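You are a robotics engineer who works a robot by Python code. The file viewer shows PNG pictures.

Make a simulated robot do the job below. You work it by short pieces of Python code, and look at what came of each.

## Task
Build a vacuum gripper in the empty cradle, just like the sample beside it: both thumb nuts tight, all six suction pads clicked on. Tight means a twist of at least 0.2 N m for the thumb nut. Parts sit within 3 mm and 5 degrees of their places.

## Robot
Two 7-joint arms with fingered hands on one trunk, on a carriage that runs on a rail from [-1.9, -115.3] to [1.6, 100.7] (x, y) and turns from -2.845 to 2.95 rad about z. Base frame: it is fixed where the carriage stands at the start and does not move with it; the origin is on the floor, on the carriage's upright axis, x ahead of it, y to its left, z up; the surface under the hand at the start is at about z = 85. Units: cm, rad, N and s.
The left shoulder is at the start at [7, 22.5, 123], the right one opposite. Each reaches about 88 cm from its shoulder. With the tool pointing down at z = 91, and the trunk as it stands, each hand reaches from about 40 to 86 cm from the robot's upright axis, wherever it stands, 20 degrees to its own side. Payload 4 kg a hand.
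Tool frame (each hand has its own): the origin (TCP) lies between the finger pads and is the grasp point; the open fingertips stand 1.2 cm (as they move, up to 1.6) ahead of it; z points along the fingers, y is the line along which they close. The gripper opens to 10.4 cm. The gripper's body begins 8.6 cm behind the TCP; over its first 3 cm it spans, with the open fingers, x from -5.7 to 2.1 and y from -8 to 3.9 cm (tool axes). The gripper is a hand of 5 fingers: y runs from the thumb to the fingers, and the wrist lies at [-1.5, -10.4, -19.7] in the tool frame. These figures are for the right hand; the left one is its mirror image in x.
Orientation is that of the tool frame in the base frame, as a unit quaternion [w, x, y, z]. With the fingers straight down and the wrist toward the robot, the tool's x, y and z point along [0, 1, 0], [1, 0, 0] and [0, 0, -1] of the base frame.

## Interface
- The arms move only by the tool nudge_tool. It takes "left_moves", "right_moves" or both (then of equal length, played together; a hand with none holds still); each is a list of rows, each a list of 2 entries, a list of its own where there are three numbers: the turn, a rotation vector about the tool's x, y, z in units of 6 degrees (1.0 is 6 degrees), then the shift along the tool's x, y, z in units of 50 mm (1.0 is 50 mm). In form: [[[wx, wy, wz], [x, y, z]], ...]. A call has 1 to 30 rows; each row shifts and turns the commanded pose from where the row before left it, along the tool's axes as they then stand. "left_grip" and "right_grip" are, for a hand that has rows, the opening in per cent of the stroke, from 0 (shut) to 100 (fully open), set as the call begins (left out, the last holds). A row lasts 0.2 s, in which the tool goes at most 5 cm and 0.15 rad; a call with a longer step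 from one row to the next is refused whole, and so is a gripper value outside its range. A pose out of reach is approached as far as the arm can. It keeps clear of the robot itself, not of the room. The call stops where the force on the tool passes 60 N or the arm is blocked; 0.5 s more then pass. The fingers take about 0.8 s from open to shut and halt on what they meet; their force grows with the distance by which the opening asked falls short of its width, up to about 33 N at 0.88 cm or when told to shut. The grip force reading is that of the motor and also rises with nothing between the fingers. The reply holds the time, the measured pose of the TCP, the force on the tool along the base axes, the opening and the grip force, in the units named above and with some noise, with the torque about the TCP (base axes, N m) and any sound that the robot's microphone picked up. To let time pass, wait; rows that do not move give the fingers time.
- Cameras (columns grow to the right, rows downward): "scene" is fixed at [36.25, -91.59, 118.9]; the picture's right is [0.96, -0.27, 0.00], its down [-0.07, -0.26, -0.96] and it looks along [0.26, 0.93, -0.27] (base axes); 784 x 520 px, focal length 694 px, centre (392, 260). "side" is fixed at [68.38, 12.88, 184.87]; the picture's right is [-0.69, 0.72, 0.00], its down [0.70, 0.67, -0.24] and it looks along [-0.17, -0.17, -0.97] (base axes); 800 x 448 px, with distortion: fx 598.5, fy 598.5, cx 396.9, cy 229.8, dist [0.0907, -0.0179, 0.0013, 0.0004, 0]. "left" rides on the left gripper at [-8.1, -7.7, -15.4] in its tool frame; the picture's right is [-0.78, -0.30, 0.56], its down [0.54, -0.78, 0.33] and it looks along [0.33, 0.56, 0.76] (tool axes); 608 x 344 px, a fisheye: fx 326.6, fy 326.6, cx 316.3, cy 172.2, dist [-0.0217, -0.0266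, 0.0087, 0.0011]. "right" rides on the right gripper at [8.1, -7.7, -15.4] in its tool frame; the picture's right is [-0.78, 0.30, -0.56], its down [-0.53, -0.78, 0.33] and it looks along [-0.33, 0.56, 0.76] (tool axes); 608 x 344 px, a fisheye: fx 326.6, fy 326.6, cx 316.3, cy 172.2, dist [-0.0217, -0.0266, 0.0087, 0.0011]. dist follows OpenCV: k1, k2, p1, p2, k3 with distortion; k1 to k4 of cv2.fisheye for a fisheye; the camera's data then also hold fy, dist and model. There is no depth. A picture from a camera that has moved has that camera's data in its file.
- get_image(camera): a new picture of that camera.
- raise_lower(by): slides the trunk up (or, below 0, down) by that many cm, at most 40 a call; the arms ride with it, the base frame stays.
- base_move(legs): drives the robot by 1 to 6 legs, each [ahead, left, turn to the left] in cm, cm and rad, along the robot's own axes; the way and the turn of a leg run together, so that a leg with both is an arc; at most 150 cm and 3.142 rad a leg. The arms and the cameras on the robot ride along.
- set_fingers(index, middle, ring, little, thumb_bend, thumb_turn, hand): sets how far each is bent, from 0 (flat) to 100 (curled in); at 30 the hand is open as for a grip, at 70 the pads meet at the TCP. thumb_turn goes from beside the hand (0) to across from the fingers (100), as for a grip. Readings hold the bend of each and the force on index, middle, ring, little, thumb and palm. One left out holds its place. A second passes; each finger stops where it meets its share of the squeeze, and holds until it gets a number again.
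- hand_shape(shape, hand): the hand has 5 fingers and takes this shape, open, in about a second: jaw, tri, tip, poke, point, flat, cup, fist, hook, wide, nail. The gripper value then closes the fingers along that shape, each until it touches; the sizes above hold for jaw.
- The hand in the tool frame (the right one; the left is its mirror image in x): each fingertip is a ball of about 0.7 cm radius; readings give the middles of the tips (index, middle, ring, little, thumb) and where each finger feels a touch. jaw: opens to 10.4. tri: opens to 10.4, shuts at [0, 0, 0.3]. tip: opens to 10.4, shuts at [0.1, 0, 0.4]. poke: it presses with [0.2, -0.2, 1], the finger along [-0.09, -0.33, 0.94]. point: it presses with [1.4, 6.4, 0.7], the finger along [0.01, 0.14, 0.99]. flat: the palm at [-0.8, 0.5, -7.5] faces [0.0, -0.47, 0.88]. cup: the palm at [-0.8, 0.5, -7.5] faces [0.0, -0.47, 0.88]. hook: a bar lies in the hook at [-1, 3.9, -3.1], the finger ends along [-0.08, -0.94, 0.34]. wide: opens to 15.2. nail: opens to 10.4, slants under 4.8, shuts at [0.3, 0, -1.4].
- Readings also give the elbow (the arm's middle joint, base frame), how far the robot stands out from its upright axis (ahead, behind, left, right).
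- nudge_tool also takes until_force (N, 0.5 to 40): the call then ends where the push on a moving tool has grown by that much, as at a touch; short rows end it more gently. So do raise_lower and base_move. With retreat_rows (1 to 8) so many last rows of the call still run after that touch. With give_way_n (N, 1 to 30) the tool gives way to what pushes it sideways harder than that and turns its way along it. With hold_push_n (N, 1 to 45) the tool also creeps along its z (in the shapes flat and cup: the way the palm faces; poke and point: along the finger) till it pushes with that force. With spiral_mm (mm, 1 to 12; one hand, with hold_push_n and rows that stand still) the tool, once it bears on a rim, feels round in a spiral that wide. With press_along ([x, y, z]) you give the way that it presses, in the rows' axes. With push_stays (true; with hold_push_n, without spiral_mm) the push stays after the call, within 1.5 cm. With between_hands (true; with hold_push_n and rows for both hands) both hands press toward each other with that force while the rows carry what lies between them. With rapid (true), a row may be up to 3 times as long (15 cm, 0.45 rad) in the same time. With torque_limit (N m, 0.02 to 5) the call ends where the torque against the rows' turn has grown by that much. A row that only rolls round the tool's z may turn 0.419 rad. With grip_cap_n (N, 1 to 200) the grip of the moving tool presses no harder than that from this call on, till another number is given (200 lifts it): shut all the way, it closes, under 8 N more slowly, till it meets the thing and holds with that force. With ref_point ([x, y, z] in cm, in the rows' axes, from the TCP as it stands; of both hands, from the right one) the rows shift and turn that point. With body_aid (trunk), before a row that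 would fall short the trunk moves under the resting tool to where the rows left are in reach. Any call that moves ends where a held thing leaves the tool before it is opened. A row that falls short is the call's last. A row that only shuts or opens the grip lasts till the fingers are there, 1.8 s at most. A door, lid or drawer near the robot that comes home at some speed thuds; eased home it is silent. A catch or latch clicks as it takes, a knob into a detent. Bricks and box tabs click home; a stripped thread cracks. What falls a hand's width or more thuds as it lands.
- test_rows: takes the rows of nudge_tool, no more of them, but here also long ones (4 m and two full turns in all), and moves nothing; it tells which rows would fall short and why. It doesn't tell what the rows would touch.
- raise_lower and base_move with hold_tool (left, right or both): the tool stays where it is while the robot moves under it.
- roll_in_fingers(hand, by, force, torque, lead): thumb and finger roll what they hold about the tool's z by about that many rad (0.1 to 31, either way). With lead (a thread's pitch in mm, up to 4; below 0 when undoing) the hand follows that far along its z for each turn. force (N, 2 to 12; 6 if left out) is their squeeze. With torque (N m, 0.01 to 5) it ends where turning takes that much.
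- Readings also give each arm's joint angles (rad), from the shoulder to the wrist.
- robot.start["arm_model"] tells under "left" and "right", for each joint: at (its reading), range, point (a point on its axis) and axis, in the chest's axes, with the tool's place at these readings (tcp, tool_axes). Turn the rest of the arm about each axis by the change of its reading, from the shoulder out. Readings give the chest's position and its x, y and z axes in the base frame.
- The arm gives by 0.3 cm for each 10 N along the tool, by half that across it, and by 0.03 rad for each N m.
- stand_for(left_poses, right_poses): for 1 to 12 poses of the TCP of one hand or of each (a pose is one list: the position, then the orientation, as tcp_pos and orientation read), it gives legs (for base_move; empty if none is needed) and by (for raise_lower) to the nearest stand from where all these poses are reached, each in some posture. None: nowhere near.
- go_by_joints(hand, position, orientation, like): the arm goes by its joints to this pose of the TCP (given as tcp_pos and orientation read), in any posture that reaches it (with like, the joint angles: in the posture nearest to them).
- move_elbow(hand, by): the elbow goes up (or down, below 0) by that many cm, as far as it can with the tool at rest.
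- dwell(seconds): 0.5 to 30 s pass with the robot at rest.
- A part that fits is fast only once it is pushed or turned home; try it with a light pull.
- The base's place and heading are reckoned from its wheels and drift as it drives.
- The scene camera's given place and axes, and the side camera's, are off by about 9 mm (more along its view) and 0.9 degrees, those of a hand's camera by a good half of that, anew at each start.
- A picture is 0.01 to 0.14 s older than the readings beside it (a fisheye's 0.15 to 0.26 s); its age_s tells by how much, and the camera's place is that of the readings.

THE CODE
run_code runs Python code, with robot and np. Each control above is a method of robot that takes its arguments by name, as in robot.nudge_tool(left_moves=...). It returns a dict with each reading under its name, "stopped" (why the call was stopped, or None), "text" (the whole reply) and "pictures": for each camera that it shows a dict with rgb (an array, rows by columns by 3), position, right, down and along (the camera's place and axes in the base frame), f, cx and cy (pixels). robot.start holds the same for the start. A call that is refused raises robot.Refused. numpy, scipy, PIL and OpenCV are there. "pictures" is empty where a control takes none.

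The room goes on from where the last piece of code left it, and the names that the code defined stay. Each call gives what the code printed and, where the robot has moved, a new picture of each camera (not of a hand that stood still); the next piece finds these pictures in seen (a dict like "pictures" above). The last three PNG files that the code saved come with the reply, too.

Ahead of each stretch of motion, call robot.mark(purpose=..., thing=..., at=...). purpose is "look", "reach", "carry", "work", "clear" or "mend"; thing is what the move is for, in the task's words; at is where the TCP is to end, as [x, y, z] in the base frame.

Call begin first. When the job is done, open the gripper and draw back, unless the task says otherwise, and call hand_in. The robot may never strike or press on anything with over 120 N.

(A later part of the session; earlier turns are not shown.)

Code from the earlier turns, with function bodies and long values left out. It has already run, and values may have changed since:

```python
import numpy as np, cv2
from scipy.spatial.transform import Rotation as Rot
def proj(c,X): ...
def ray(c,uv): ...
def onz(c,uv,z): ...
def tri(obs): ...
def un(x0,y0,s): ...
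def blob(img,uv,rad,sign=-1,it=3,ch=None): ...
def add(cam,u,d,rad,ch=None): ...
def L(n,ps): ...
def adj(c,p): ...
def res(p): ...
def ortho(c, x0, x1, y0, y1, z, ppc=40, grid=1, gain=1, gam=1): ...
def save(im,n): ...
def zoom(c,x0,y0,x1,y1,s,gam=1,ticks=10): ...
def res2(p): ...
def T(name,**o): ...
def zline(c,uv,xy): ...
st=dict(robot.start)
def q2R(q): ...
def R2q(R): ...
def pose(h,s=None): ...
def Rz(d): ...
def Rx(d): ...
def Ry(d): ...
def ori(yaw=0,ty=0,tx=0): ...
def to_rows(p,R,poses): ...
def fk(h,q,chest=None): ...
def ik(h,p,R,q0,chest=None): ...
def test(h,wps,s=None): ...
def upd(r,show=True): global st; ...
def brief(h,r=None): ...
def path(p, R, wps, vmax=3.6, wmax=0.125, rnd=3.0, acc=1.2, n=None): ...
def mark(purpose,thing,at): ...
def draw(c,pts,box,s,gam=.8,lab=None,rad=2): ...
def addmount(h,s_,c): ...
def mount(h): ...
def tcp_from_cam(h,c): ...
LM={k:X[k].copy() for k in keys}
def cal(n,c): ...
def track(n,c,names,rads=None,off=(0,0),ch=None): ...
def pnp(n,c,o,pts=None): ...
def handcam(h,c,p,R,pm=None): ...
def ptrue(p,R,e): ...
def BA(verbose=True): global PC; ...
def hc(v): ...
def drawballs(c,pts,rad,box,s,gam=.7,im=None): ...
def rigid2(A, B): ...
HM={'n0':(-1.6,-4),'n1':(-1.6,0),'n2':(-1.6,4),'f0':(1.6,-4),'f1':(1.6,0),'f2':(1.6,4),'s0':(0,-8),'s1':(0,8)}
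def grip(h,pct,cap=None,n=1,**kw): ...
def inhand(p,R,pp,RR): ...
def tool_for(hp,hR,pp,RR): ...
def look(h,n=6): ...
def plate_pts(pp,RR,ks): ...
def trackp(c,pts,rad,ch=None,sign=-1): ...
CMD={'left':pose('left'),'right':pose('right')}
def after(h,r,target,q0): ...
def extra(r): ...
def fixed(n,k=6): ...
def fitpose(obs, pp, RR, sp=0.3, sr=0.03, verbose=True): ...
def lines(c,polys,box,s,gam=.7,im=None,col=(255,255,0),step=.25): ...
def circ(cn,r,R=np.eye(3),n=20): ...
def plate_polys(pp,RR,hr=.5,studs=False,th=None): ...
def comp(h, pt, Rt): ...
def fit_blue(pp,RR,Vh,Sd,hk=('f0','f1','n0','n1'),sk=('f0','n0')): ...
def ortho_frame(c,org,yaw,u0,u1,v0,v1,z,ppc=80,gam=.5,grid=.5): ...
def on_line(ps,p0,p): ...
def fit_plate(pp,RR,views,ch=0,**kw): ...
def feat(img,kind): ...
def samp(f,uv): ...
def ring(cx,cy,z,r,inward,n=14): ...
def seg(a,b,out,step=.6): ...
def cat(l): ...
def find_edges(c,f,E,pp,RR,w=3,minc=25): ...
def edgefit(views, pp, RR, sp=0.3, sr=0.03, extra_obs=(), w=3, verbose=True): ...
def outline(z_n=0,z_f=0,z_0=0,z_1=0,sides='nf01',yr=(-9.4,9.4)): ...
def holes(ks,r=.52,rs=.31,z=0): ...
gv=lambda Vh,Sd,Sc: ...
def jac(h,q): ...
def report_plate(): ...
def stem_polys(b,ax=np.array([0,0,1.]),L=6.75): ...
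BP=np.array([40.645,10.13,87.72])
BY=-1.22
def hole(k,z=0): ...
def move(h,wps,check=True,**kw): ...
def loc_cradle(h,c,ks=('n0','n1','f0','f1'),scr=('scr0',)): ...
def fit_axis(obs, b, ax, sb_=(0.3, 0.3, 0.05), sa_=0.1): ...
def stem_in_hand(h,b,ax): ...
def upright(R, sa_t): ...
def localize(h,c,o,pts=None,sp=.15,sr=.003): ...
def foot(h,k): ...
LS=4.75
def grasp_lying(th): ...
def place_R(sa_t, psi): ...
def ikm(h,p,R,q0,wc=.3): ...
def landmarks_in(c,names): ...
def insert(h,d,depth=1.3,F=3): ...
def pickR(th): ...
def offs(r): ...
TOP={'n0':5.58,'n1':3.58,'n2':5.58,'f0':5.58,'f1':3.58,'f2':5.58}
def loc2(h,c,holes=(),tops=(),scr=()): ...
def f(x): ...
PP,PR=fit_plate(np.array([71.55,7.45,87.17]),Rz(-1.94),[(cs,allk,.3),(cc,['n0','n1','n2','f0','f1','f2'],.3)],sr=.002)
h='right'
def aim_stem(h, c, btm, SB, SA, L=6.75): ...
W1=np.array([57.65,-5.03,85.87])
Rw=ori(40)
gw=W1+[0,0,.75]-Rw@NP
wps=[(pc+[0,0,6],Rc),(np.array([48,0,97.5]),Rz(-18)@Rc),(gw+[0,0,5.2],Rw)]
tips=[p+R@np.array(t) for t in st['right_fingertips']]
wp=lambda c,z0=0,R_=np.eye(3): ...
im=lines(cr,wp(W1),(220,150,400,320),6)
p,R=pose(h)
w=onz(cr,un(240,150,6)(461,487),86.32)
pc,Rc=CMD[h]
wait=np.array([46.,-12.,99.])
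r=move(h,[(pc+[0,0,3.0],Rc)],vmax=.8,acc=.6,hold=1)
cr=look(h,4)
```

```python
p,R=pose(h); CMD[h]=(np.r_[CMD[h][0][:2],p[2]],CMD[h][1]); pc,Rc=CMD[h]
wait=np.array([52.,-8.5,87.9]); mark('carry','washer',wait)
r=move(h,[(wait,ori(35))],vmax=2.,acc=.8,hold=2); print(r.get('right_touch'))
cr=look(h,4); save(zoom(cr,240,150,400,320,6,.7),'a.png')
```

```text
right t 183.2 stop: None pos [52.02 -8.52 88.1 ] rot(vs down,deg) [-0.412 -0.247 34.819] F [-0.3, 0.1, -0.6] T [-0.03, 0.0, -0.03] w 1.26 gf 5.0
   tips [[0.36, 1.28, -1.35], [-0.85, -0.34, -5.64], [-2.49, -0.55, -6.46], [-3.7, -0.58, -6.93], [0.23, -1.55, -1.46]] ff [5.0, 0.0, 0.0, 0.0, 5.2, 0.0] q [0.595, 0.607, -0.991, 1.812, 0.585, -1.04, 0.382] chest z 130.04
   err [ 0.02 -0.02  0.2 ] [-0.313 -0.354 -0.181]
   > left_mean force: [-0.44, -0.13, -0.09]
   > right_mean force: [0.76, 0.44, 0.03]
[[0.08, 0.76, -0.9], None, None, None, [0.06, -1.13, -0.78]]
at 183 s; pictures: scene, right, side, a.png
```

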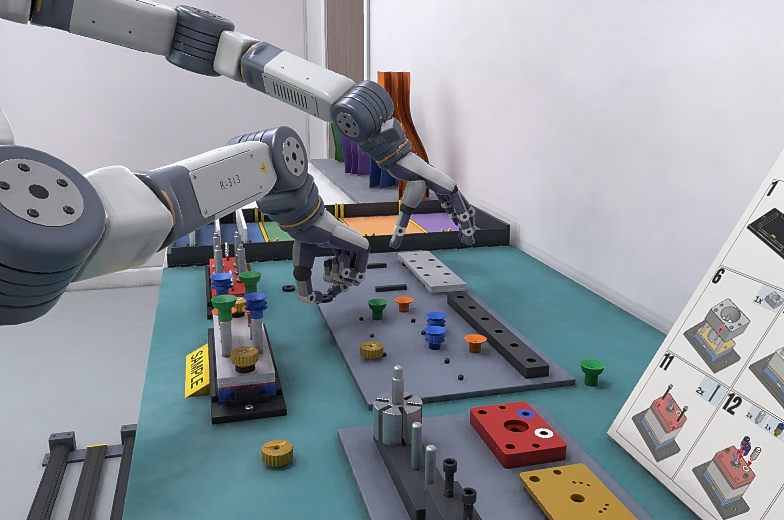

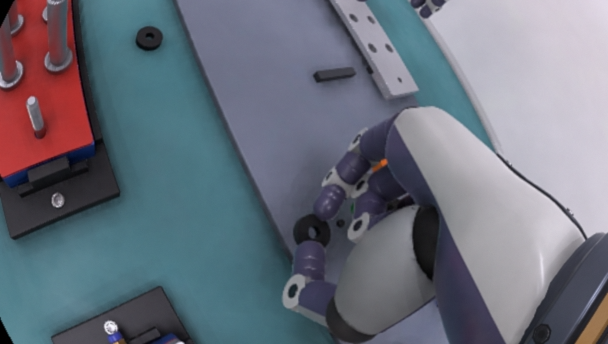

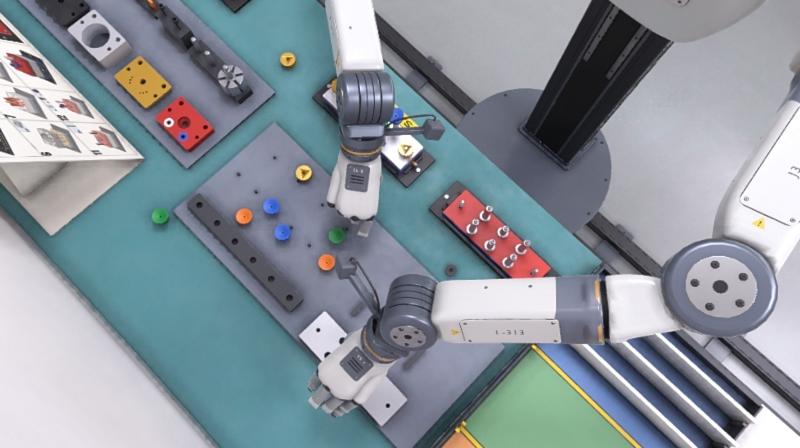

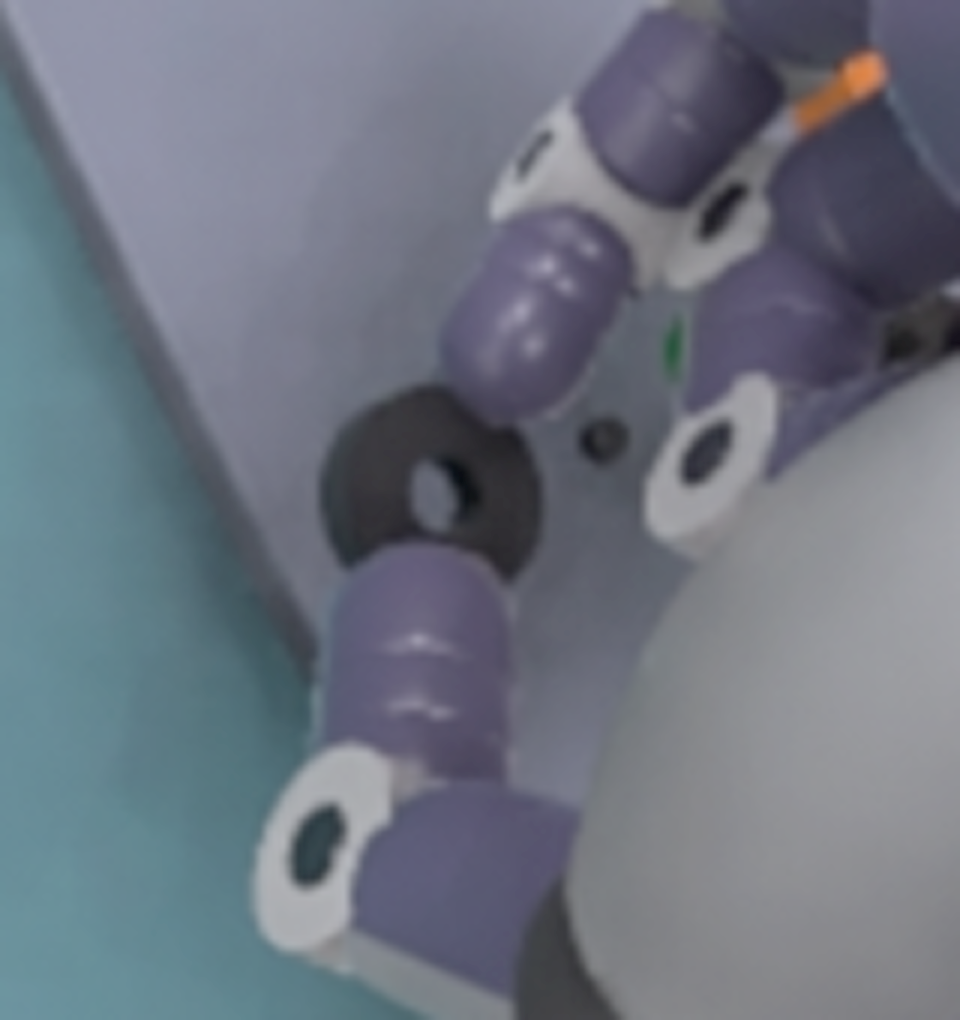

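```python
cs=fixed('side',8); cc=fixed('scene',6); cl=look('left',6)
pl=sum([stem_polys(hole(k,-1.15),L=6.75 if k[1]!='1' else LS)[2:] for k in TOP],[])+[circ(hole(k,2.88),.25,np.eye(3),10) for k in('s0','s1')]
save(lines(cs,pl,(445,190,550,290),10),'a.png'); save(lines(cc,pl,(195,220,265,300),12),'b.png')
pL,RL=fit_plate(PP,PR,[(cl,['n0','n1','f0','f1','s0'],.3)],sr=.004); print(pL-PP, pose('left')[0],CMD['left'][0])
save(lines(cl,plate_polys(pL,RL),(220,130,500,340),4),'c.png')
```

```text
fit [71.543  7.515 87.095] rot [ 0.011  0.032 -1.902] sd [0.026 0.015 0.058] [0.215 0.223 0.145] res [-0.1  0.6  0.2 -0.  -0.3 -0.3  0.1 -0.3  0.1  0. ]
[-0.007  0.06  -0.057] [71.6   6.37 91.8 ] [71.516  6.456 91.67 ]
at 183 s; pictures: a.png, b.png, c.png
```

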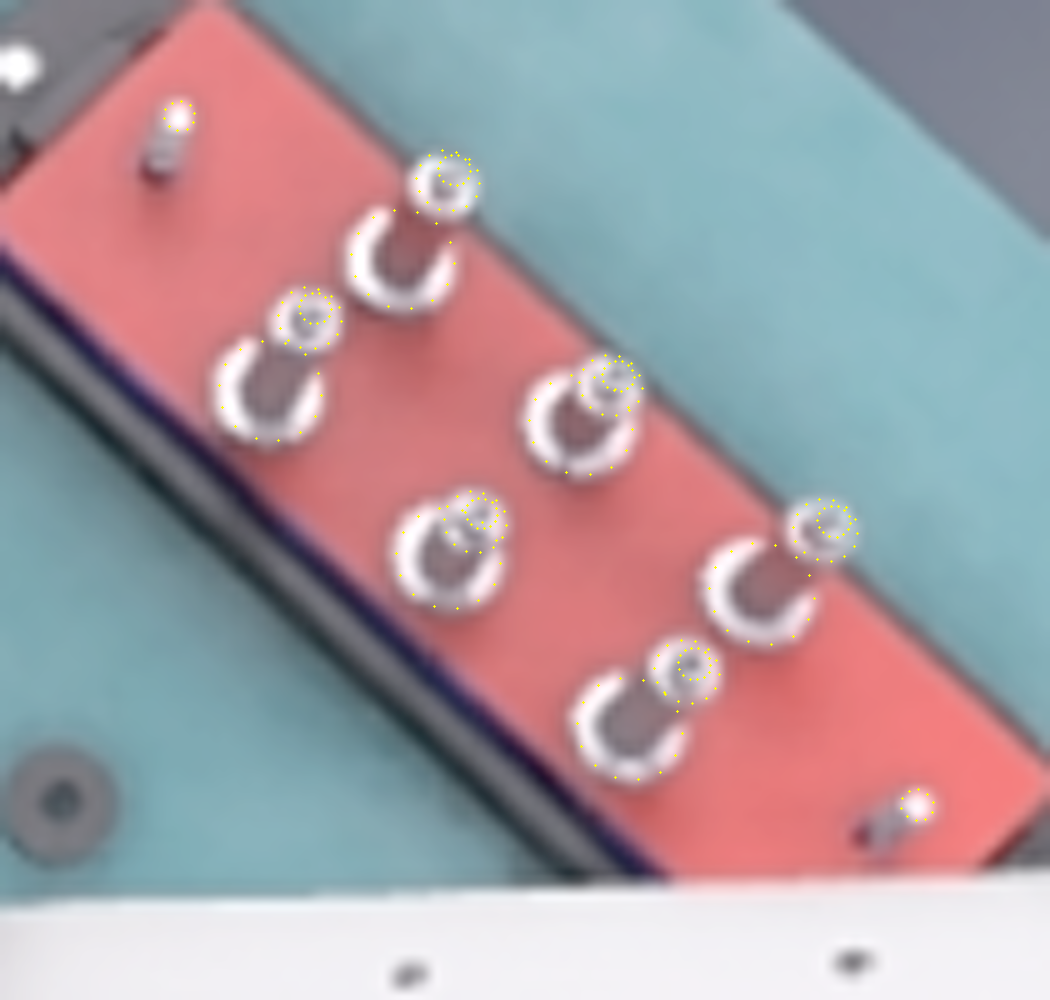

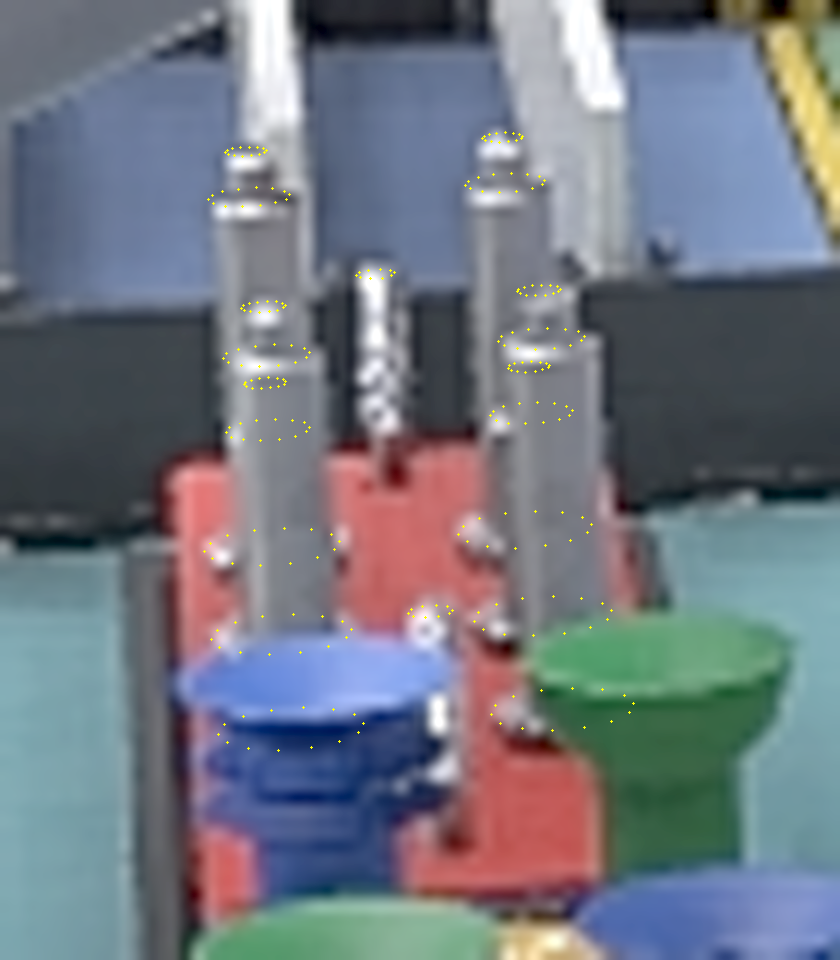

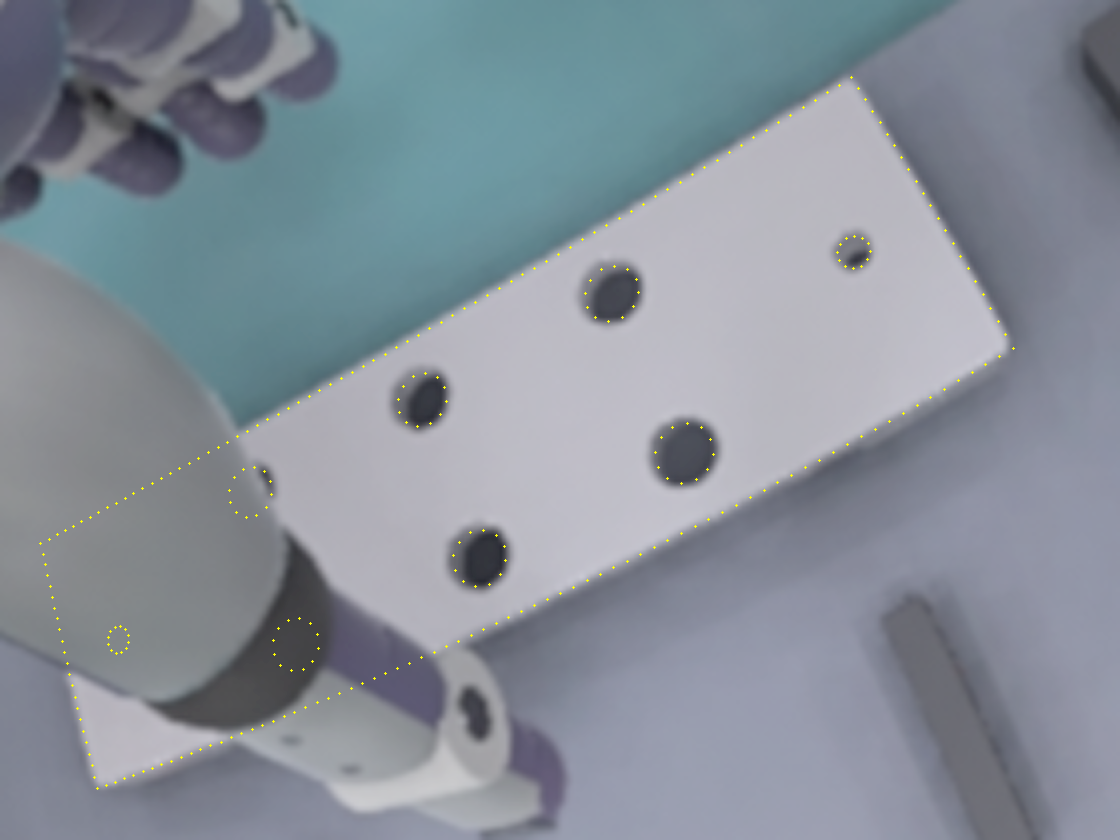

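```python
h='left'; pc,Rc=CMD[h]; p,R=pose(h)
gq=pc+np.r_[(pL+RL@[0,-1.0,0]-p)[:2],0]
mark('reach','grey clamp plate',np.r_[gq[:2],87.1])
r=move(h,[(np.r_[gq[:2],87.75],Rc)],grip=64,vmax=1.5,acc=.6,grip_cap_n=26)
r=move(h,[(np.r_[gq[:2],86.7],Rc)],vmax=.3,acc=.2,until_force=3); print(r.get('left_touch'),CMD[h][0])
cl=look(h,4); save(zoom(cl,200,100,500,340,4,.8),'a.png')
```

```text
left t 184.7 stop: None pos [71.54  6.53 87.91] rot(vs down,deg) [-3.891  0.162 -2.026] F [-0.1, -0.8, -0.5] T [0.01, -0.05, 0.03] w 6.72 gf 0.0
   tips [[-0.62, 4.02, 0.36], [1.16, 4.05, 0.4], [2.7, 4.16, 0.08], [4.15, 3.99, -1.18], [0.06, -4.19, 0.29]] ff [0.0, 0.1, 0.1, 0.0, 0.0, 0.0] q [1.253, 0.257, -1.735, 0.983, 0.869, -0.742, 1.098] chest z 130.04
   err [ 0.114 -0.072  0.16 ] [ 0.11   0.089 -0.064]
left t 186.0 stop: None pos [71.55  6.57 86.97] rot(vs down,deg) [-3.891  0.    -2.026] F [0.6, 0.0, 1.8] T [-0.01, 0.04, 0.03] w 6.71 gf 0.1
   tips [[-0.62, 4.02, 0.36], [1.16, 4.05, 0.4], [2.7, 4.16, 0.08], [4.15, 3.99, -1.18], [0.06, -4.19, 0.29]] ff [0.0, 0.1, 0.1, 0.0, 1.6, 0.0] q [1.236, 0.244, -1.733, 0.953, 0.864, -0.724, 1.093] chest z 130.05
   err [ 0.124 -0.032  0.27 ] [ 0.108 -0.073 -0.058]
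[None, None, None, None, [0.61, -4.5, 1.13]] [71.426  6.602 86.7  ]
at 186 s; pictures: scene, left, side, a.png
```

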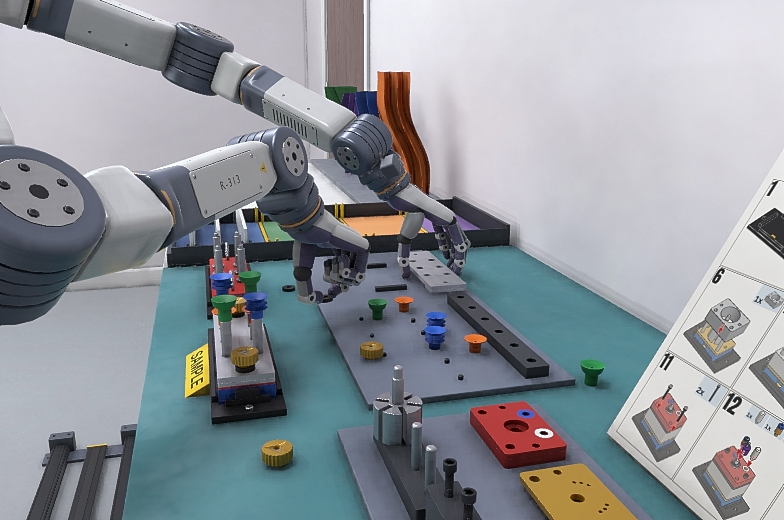

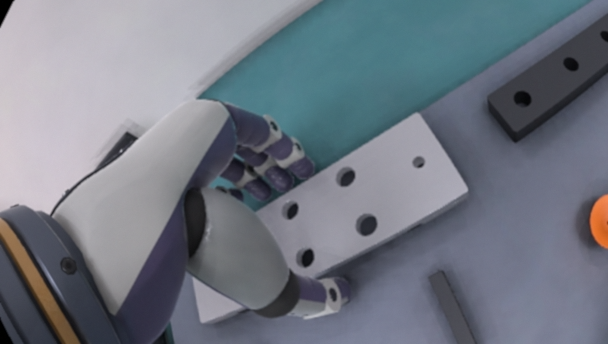

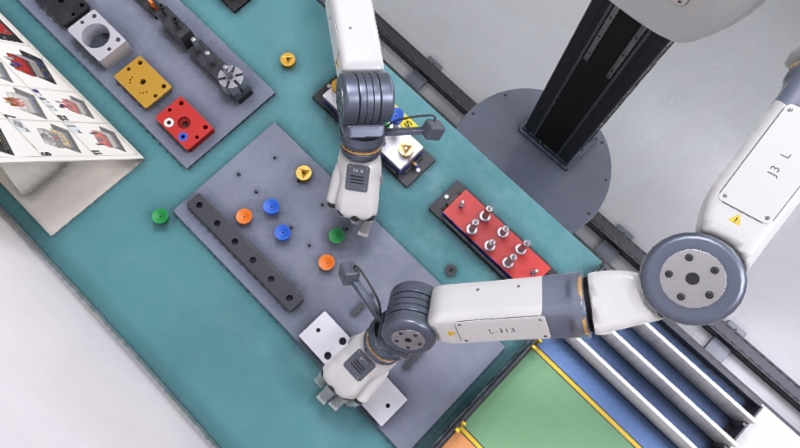

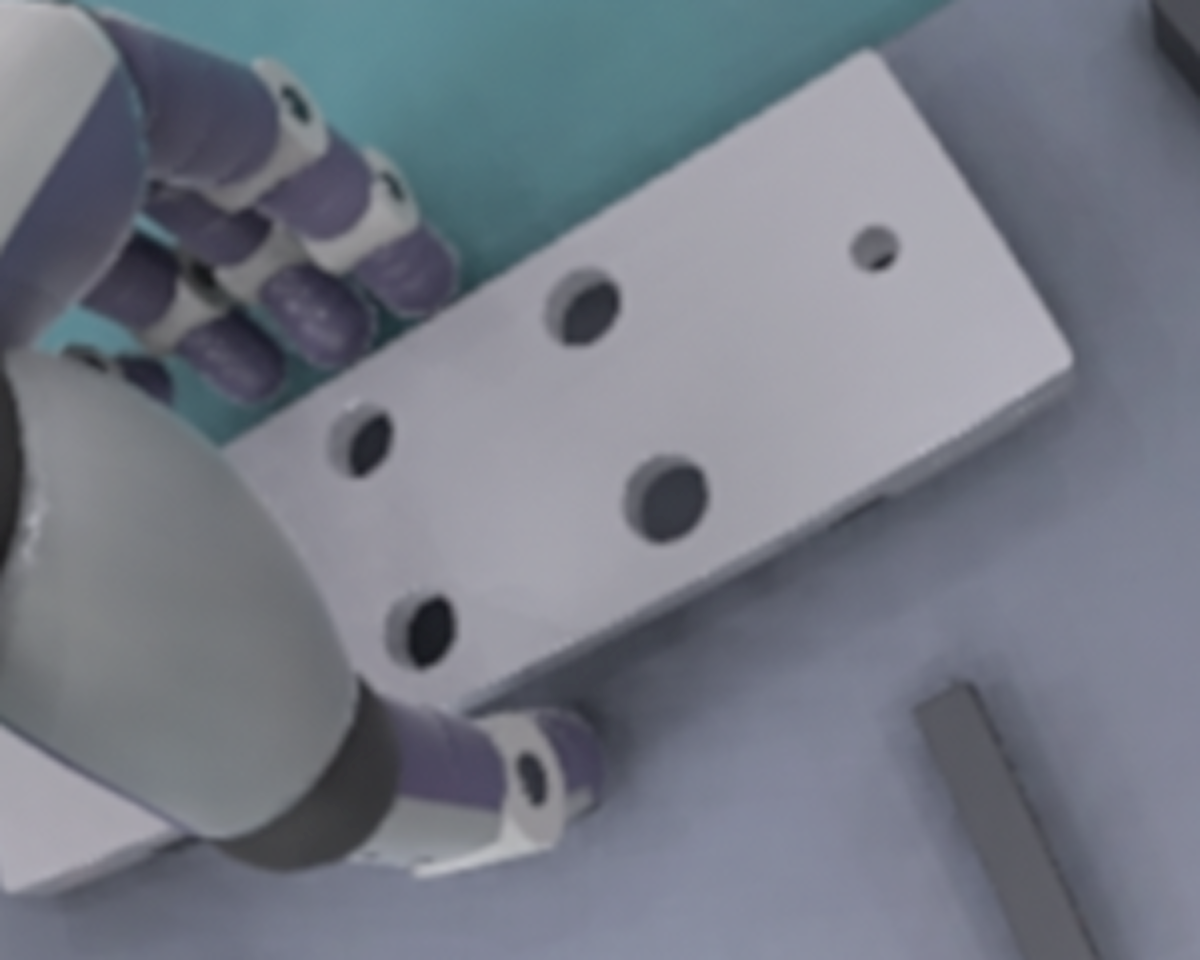

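```python
U=un(280,290,7); print(onz(cs,U(0,232),85.87),onz(cs,U(765,1050),85.87), PP+PR@[2.8,0,0])
p,R=pose(h); pL,RL=fit_plate(PP,PR,[(cl,['n0','n1','f0','f1','s0'],.3)],sr=.01); print(R.T@(pL-p))
print([np.round(p+R@np.array(t)-pL,2) for t in st['left_fingertips']])
```

```text
[74.769 -5.932 85.87 ] [75.304 19.106 85.87 ] [74.349  7.36  87.152]
fit [71.548  7.571 86.883] rot [-0.657  0.289 -1.752] sd [0.025 0.013 0.041] [0.445 0.441 0.222] res [ 0.6  0.2  0.  -1.1 -0.6  0.2 -0.5  0.4  0.4  0.1]
[ 1.004 -0.037  0.019]
[array([ 4.  , -1.79, -0.23]), array([ 4.09, -0.01, -0.39]), array([ 4.25,  1.54, -0.17]), array([4.14, 3.08, 0.99]), array([-4.18, -0.81, -0.21])]
at 186 s; pictures: none, as the robot has not moved
```

```python
r=grip(h,38,cap=26); print(r.get('left_touch'))
cl0=look(h,4); p0,R0=pose(h)
hR=Rc.T@PR; hp=Rc.T@(np.r_[pL[:2]-p[:2],87.16-87.04])
Rf=Rz(BY)@hR.T; ptar=lambda z:BP*[1,1,0]+[0,0,z]-Rf@hp
print(hp,ptar(94.3)); pc,Rc=CMD[h]
wps=[(pc+[-1,0,5.5],Rc),(np.array([58,10,96.]),Rc),(ptar(96.3)+[2,0,0],Rf),(ptar(94.35),Rf)]
print(test(h,wps+[(ptar(88.8),Rf)]))
mark('carry','grey clamp plate',ptar(88.8))
r=move(h,[(pc+[0,0,1.2],Rc)],vmax=.6,acc=.4,hold=1); print(r.get('left_touch'))
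cl=look(h,4); save(np.hstack([zoom(cl0,230,100,480,330,3,.8),zoom(cl,230,100,480,330,3,.8)]),'a.png')
```

```text
left t 187.1 stop: None pos [71.69  6.59 86.89] rot(vs down,deg) [-4.05   0.    -2.106] F [4.0, -0.8, 2.9] T [0.02, -0.03, -0.08] w 4.78 gf 26.0
   tips [[-0.44, 3.35, 0.37], [1.1, 3.48, 0.36], [2.71, 3.43, 0.02], [4.34, 3.04, -1.32], [-0.08, -3.13, 0.26]] ff [14.6, 9.4, 3.7, 0.0, 23.9, 0.0] q [1.236, 0.244, -1.733, 0.951, 0.864, -0.723, 1.091] chest z 130.04
[[-0.57, 3.03, 0.36], [1.17, 3.22, 0.88], [2.8, 2.9, -0.02], None, [0.0, -2.68, 0.4]]
[ 0.99  -0.036 -0.19 ] [40.66   9.129 94.18 ]
every row is in reach
left fingertips at the last pose, as now bent (base frame): [[43.9, 8.5, 88.3], [44.0, 10.1, 88.2], [43.9, 11.9, 88.5], [43.6, 13.5, 89.7], [37.4, 9.1, 88.4]]
left t 188.6 stop: None pos [71.64  6.65 88.04] rot(vs down,deg) [-4.053  0.162 -2.026] F [0.6, 0.3, -1.6] T [-0.05, 0.0, 0.0] w 4.48 gf 21.7
   tips [[-0.59, 3.35, 0.4], [1.01, 3.24, 0.44], [2.71, 3.28, -0.03], [4.27, 2.83, -1.36], [-0.05, -3.11, 0.36]] ff [11.7, 6.4, 3.4, 0.1, 21.6, 0.0] q [1.25, 0.258, -1.724, 0.981, 0.869, -0.745, 1.089] chest z 130.04
   err [0.214 0.048 0.14 ] [-0.052  0.092 -0.064]
[[-0.62, 2.9, 0.44], [1.1, 2.78, 0.3], [2.65, 2.81, -0.03], None, [0.03, -2.71, 0.3]]
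at 189 s; pictures: scene, left, side, a.png
```

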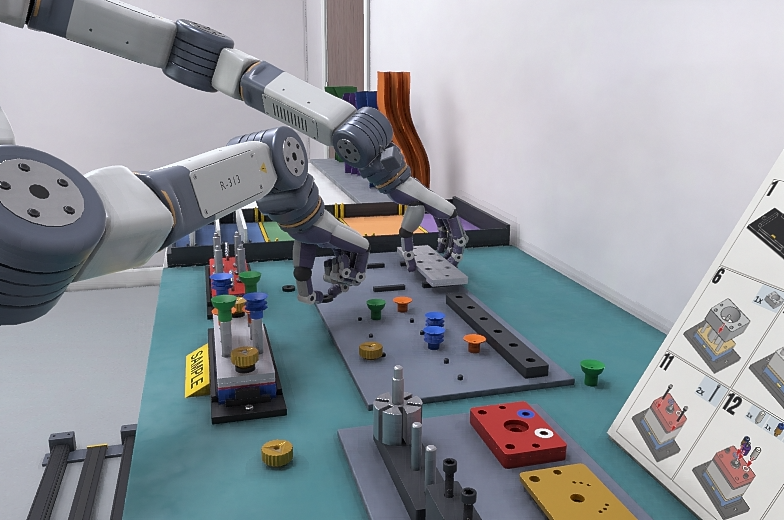

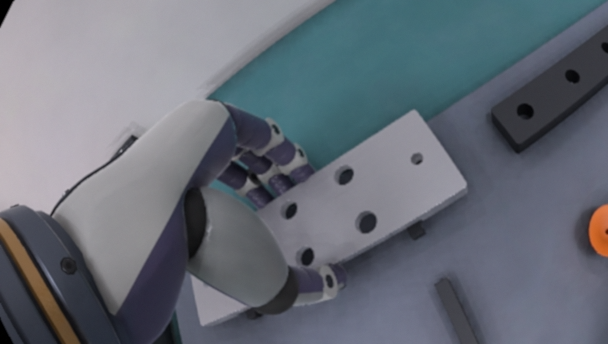

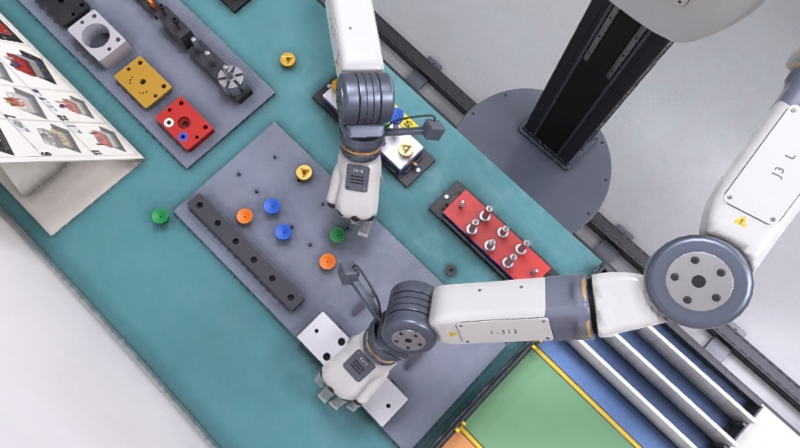

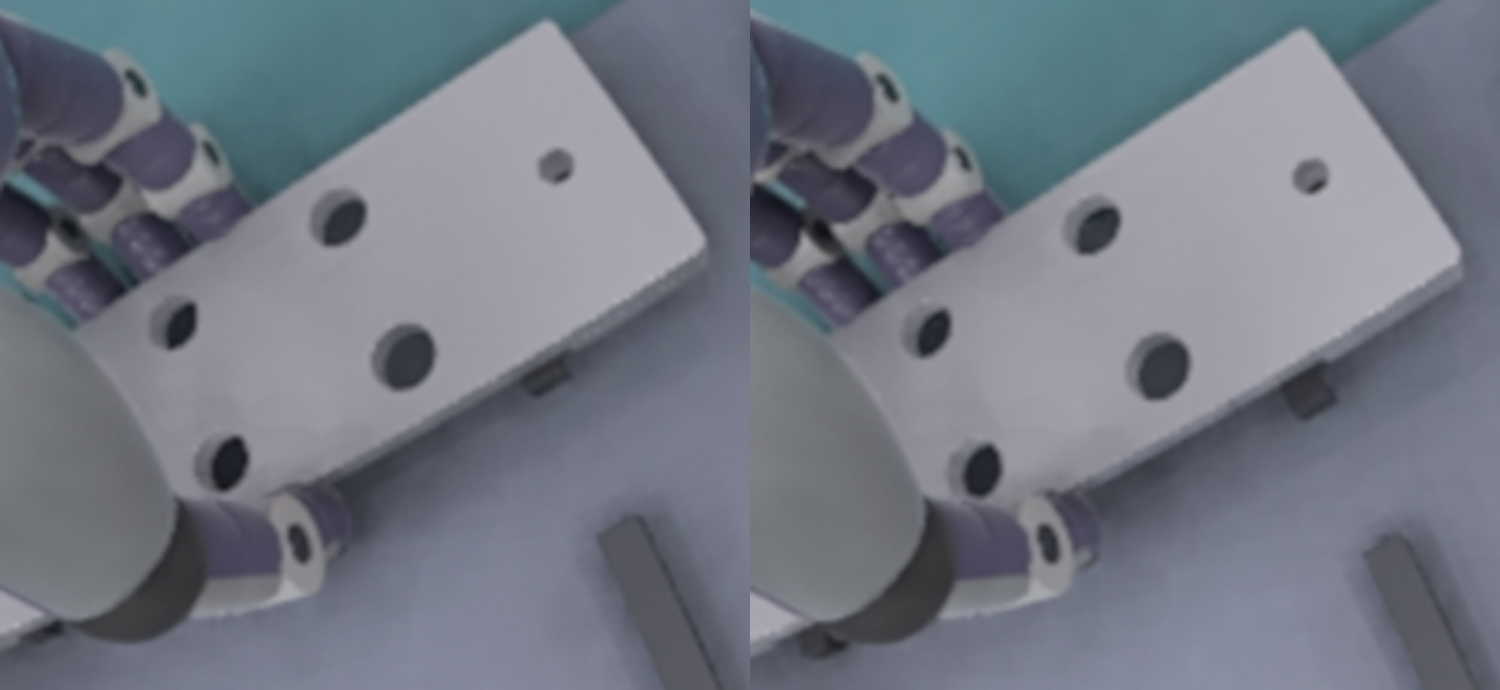

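```python
hp=np.array([.99,.08,-.19]); pc,Rc=CMD[h]
wps=[(pc+[-1,0.3,5.],Rc),(np.array([58,10,96.]),Rc),(ptar(96.4)+[1.5,0,0],Rf),(ptar(94.3),Rf)]
r=move(h,wps,hold=2,vmax=3.8); print(r.get('left_touch'))
cl=look(h,4); cs=fixed('side',4); cc=fixed('scene',4); cr=look('right',4)
p,R=pose(h); pl=plate_polys(p+R@hp,R@hR,hr=.57)+[circ(hole(k,5.58),.25,np.eye(3),10) for k in('n0','f0','n2','f2')]
save(lines(cl,pl,(220,90,500,340),5),'a.png'); save(lines(cs,pl,(440,180,570,300),9),'b.png'); save(np.hstack([lines(cc,pl,(195,215,270,300),10),lines(cr,pl,(0,0,130,170),5)]),'c.png')
```

```text
left t 191.8 stop: None pos [40.58  9.37 94.35] rot(vs down,deg) [-3.969  0.081 -1.458] F [-0.5, 0.3, -1.5] T [-0.02, 0.0, 0.02] w 4.54 gf 22.8
   tips [[-0.59, 3.35, 0.4], [1.01, 3.24, 0.44], [2.71, 3.28, -0.03], [4.27, 2.83, -1.36], [-0.05, -3.11, 0.36]] ff [11.4, 6.3, 2.8, 0.0, 20.4, 0.0] q [1.236, 0.73, -1.859, 2.323, 0.375, -1.421, 1.791] chest z 130.07
   err [0.036 0.239 0.17 ] [ 0.031  0.037 -0.24 ]
   > left_mean force: [-0.1, -0.06, -1.9]
   > right_mean force: [-0.07, -0.08, 0.18]
[[-0.62, 2.85, 0.4], [0.97, 2.88, 0.39], [2.67, 2.78, -0.04], None, [0.1, -2.79, 0.29]]
at 192 s; pictures: scene, left, side, a.png, b.png, c.png
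```

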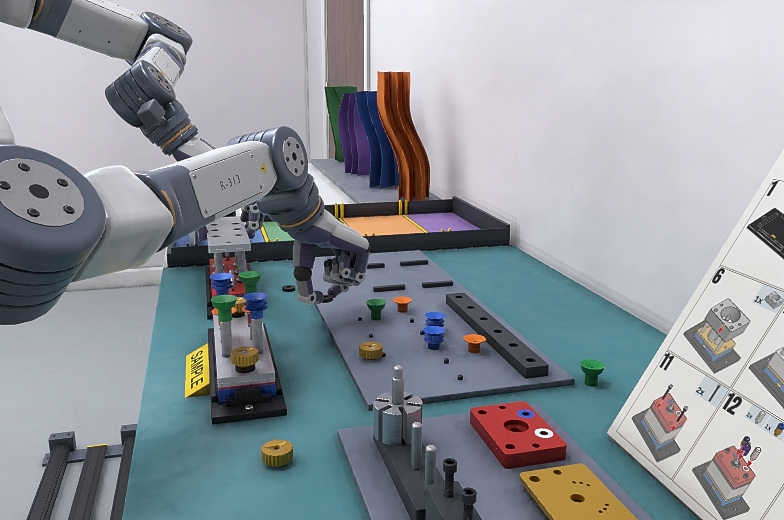

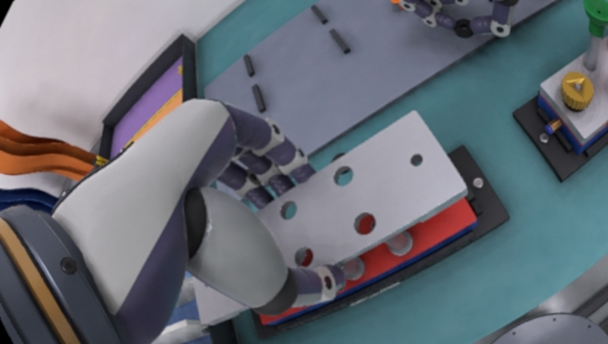

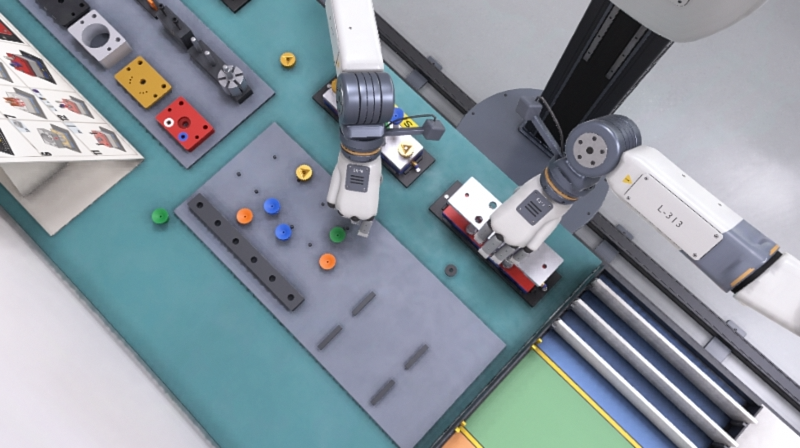

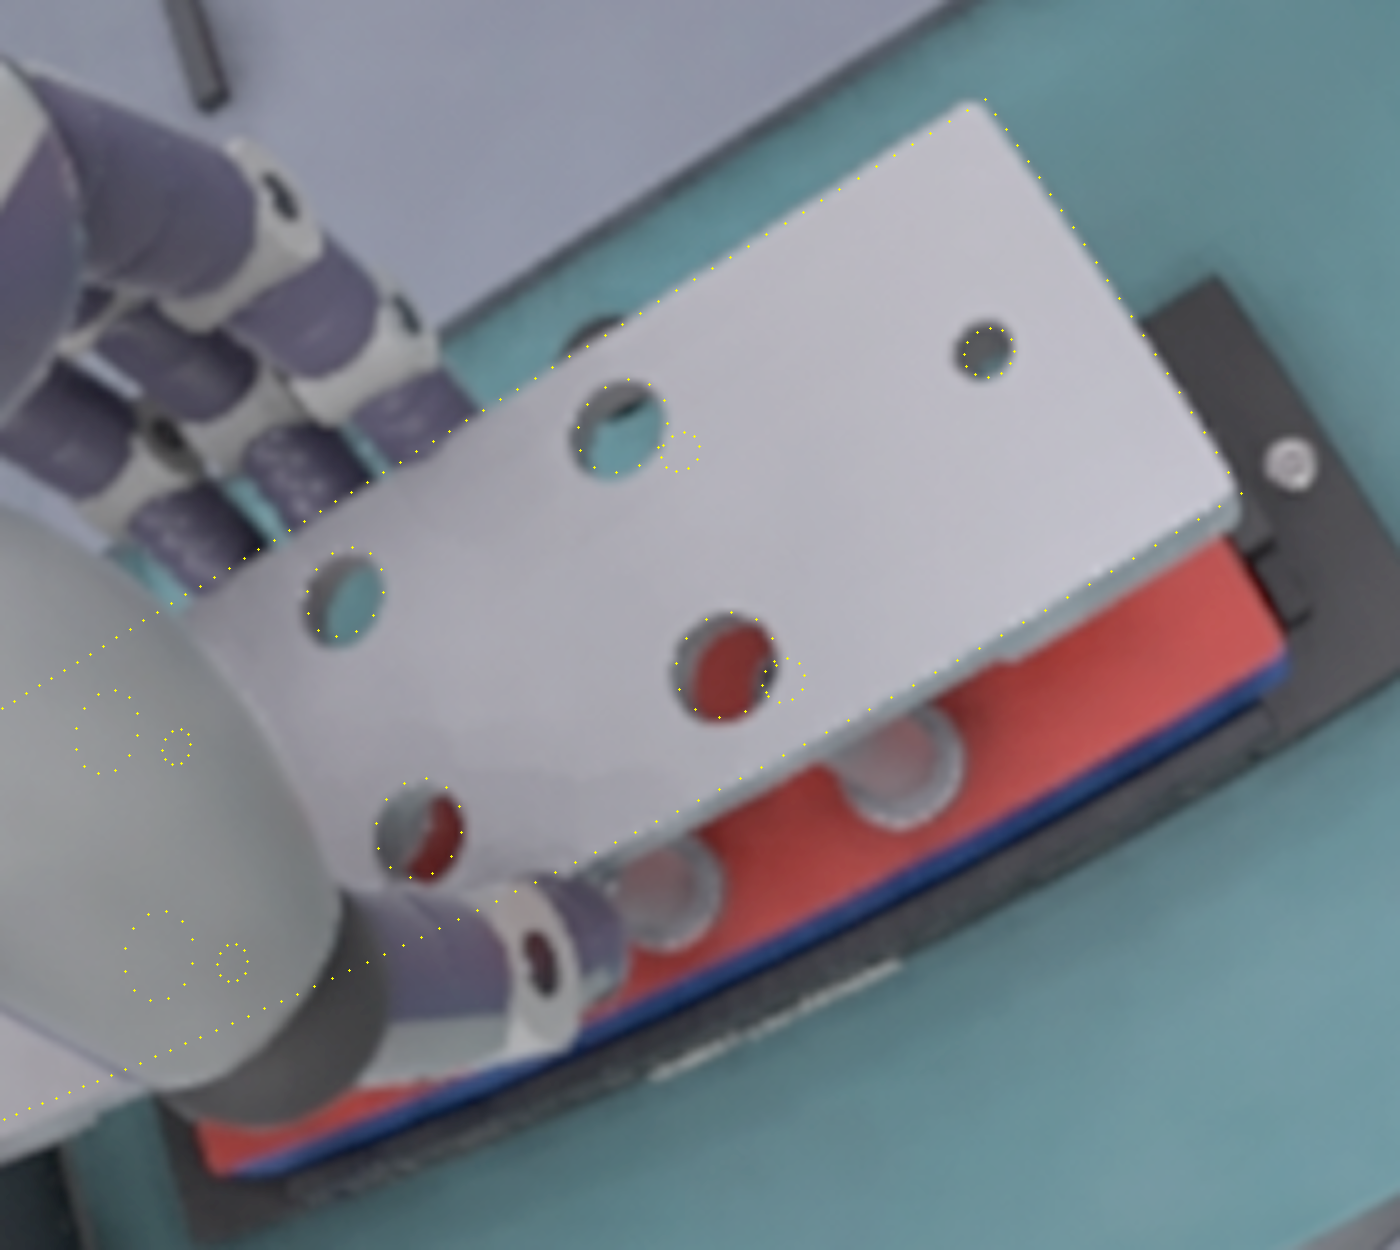

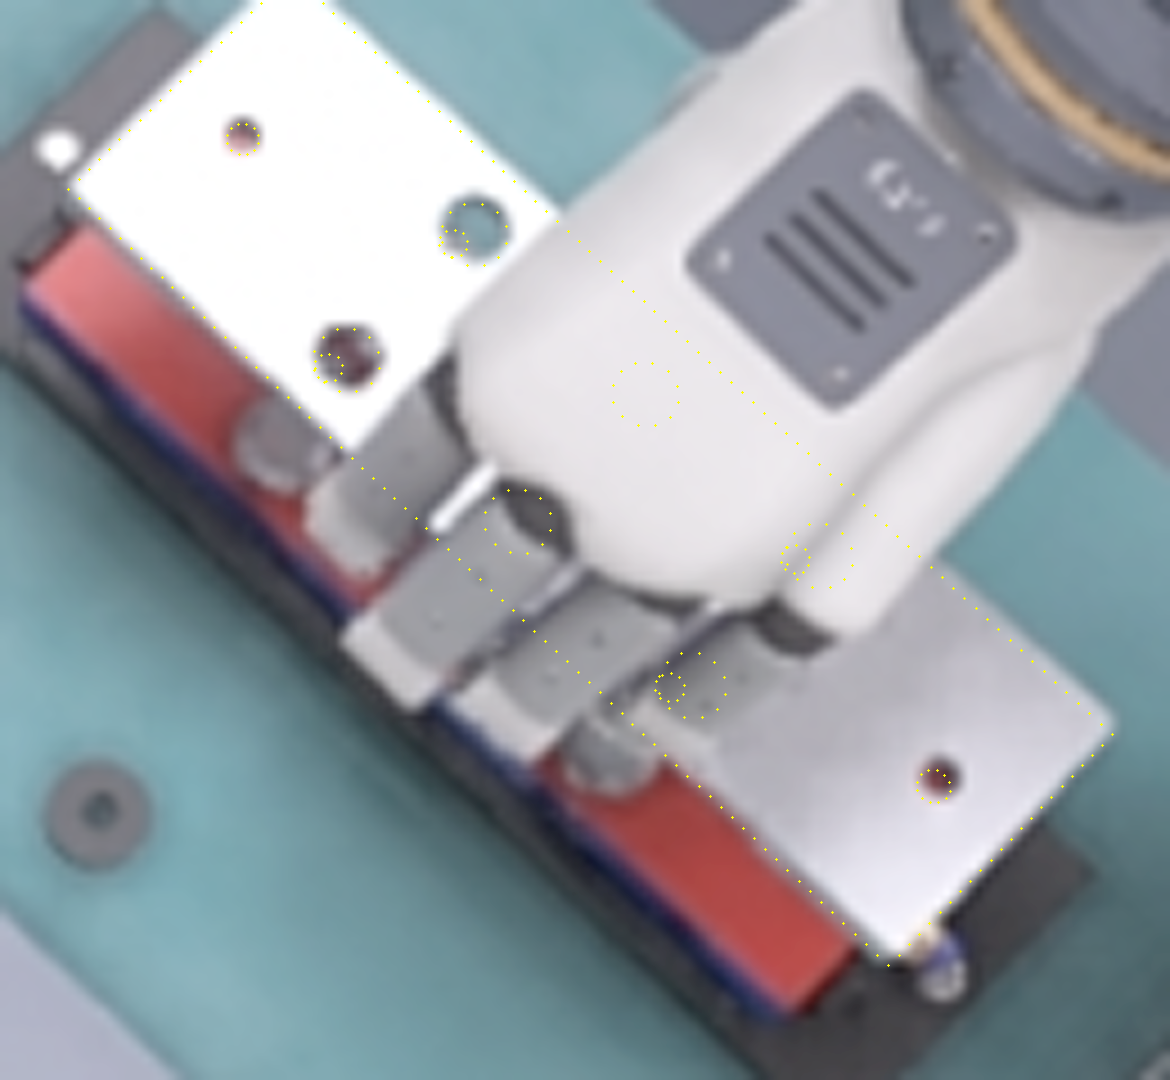

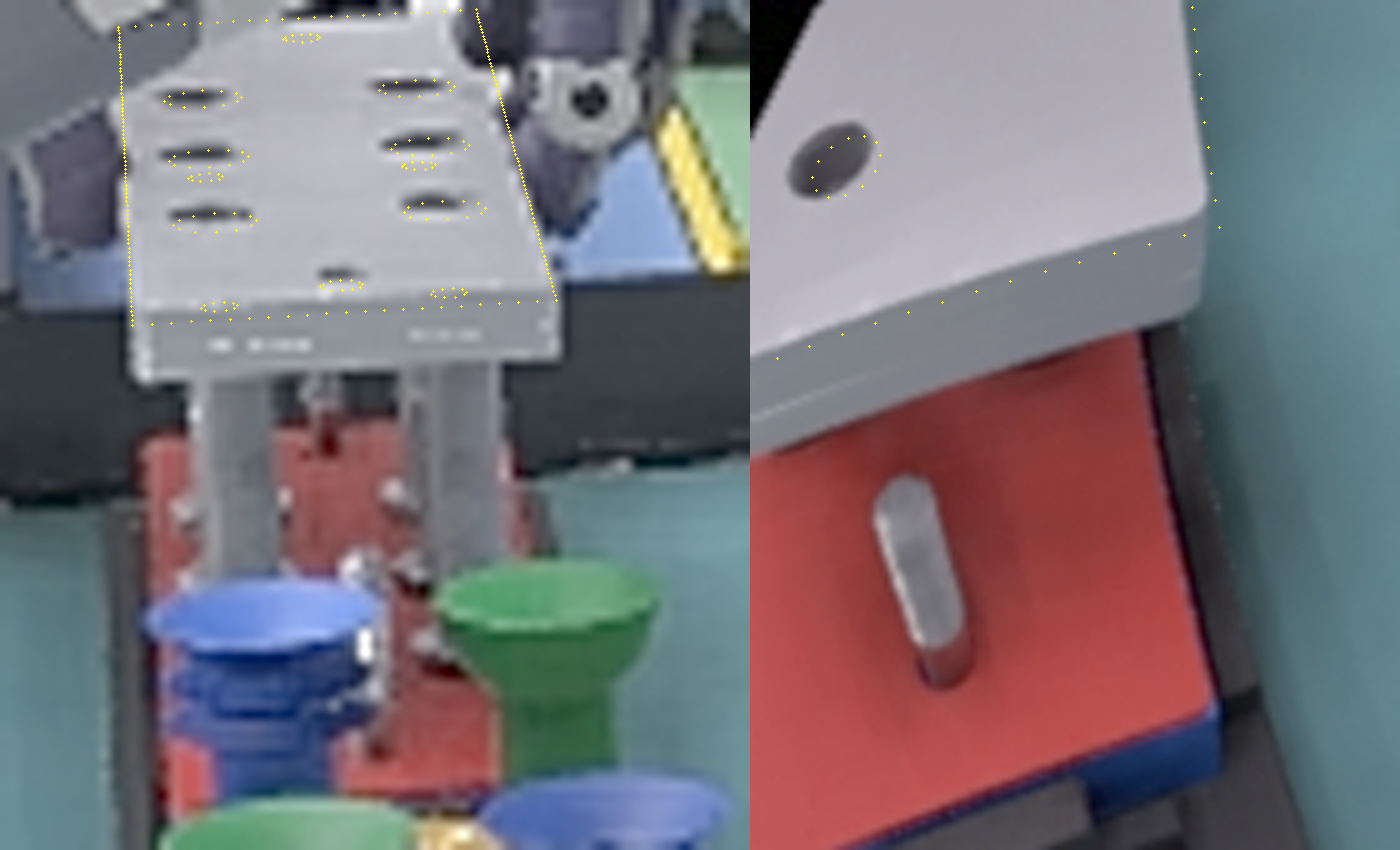

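```python
Ul=un(220,90,5); Us=un(440,180,9); Uc=un(195,215,10)
gk=lambda x,y,z=0:BP+Rz(BY)@np.array([x,y,z])
pts={'scr0':LM['scr0'],'cn0':hole('n0',.25),'cn1':hole('n1',.25),'g0':gk(-2.8,-9.5),'g1':gk(-2.8,9.5)}
o={'scr0':Ul(1291,464),'cn0':Ul(900,764),'cn1':Ul(663,889),'g0':Ul(1289,649),'g1':Ul(212,1174)}
el=localize(h,cl,o,pts); pt,Rt=ptrue(*pose(h),el); cl2=handcam(h,cl,pt,Rt)
M=lambda k:np.r_[HM[k],0]
obs=[(cl2,M(k),Ul(*v),.4) for k,v in dict(s0=(984,350),f0=(619,430),n0=(724,668),f1=(343,601),n1=(420,835)).items()]
obs+=[(cs,M(k),blob(cs['rgb'],Us(*v),3.2 if k[0]=='s' else 5.2,ch=1 if k!='n0' else 0),.2) for k,v in dict(s0=(242,134),n0=(476,229),f0=(348,356),s1=(940,777)).items()]
print([((o_[2]-[440,180]+.5)*9-.5).round() for o_ in obs[5:]])
obs+=[(cc,M(k),Uc(*v),.5) for k,v in dict(n2=(199,97),n1=(204,154),n0=(213,214),f2=(415,86),f1=(424,142),f0=(439,203),s0=(342,274)).items()]
pq,Rq=fitpose(obs,pt+Rt@hp,Rt@hR); print('off',pq-BP,np.degrees(Rot.from_matrix(Rq@Rz(BY).T).as_rotvec()))
pl=plate_polys(pq,Rq,hr=.57)+[circ(hole(k,5.58),.25,np.eye(3),10) for k in('n0','f0','n2','f2')]+[circ(hole(k,.3),.9,np.eye(3),20) for k in('n0','n1','f0','f2')]+plate_polys(BP,Rz(BY))[:1]
save(lines(cl2,pl,(220,90,500,340),5),'a.png'); save(lines(cs,pl,(440,180,570,300),9),'b.png')
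```

```text
loc e [-0.024 -0.072  0.071] [ 0.015 -0.038  0.059] res [0.5 1.  0.6 0.5 0.3]
[array([243., 134.]), array([475., 227.]), array([349., 355.]), array([941., 776.])]
fit [40.571 10.331 94.539] rot [-0.597  0.34  -0.756] sd [0.012 0.009 0.02 ] [0.24  0.588 0.119] res [ 0.2  0.2 -0.3 -0.3 -0.  -0.3  0.2 -0.6 -0.6 -0.1 -0.1  0.4 -0.1  0.5  0.4 -0.3 -0.6 -0.1 -1.4  0.2 -0.7  0.1 -0.7  0.4 -1.8  0.3 -0.4  0.3  0.1  0.1 -0.5
  0.2]
off [-0.074  0.201  6.819] [-0.593  0.346  0.464]
at 192 s; pictures: a.png, b.png
```

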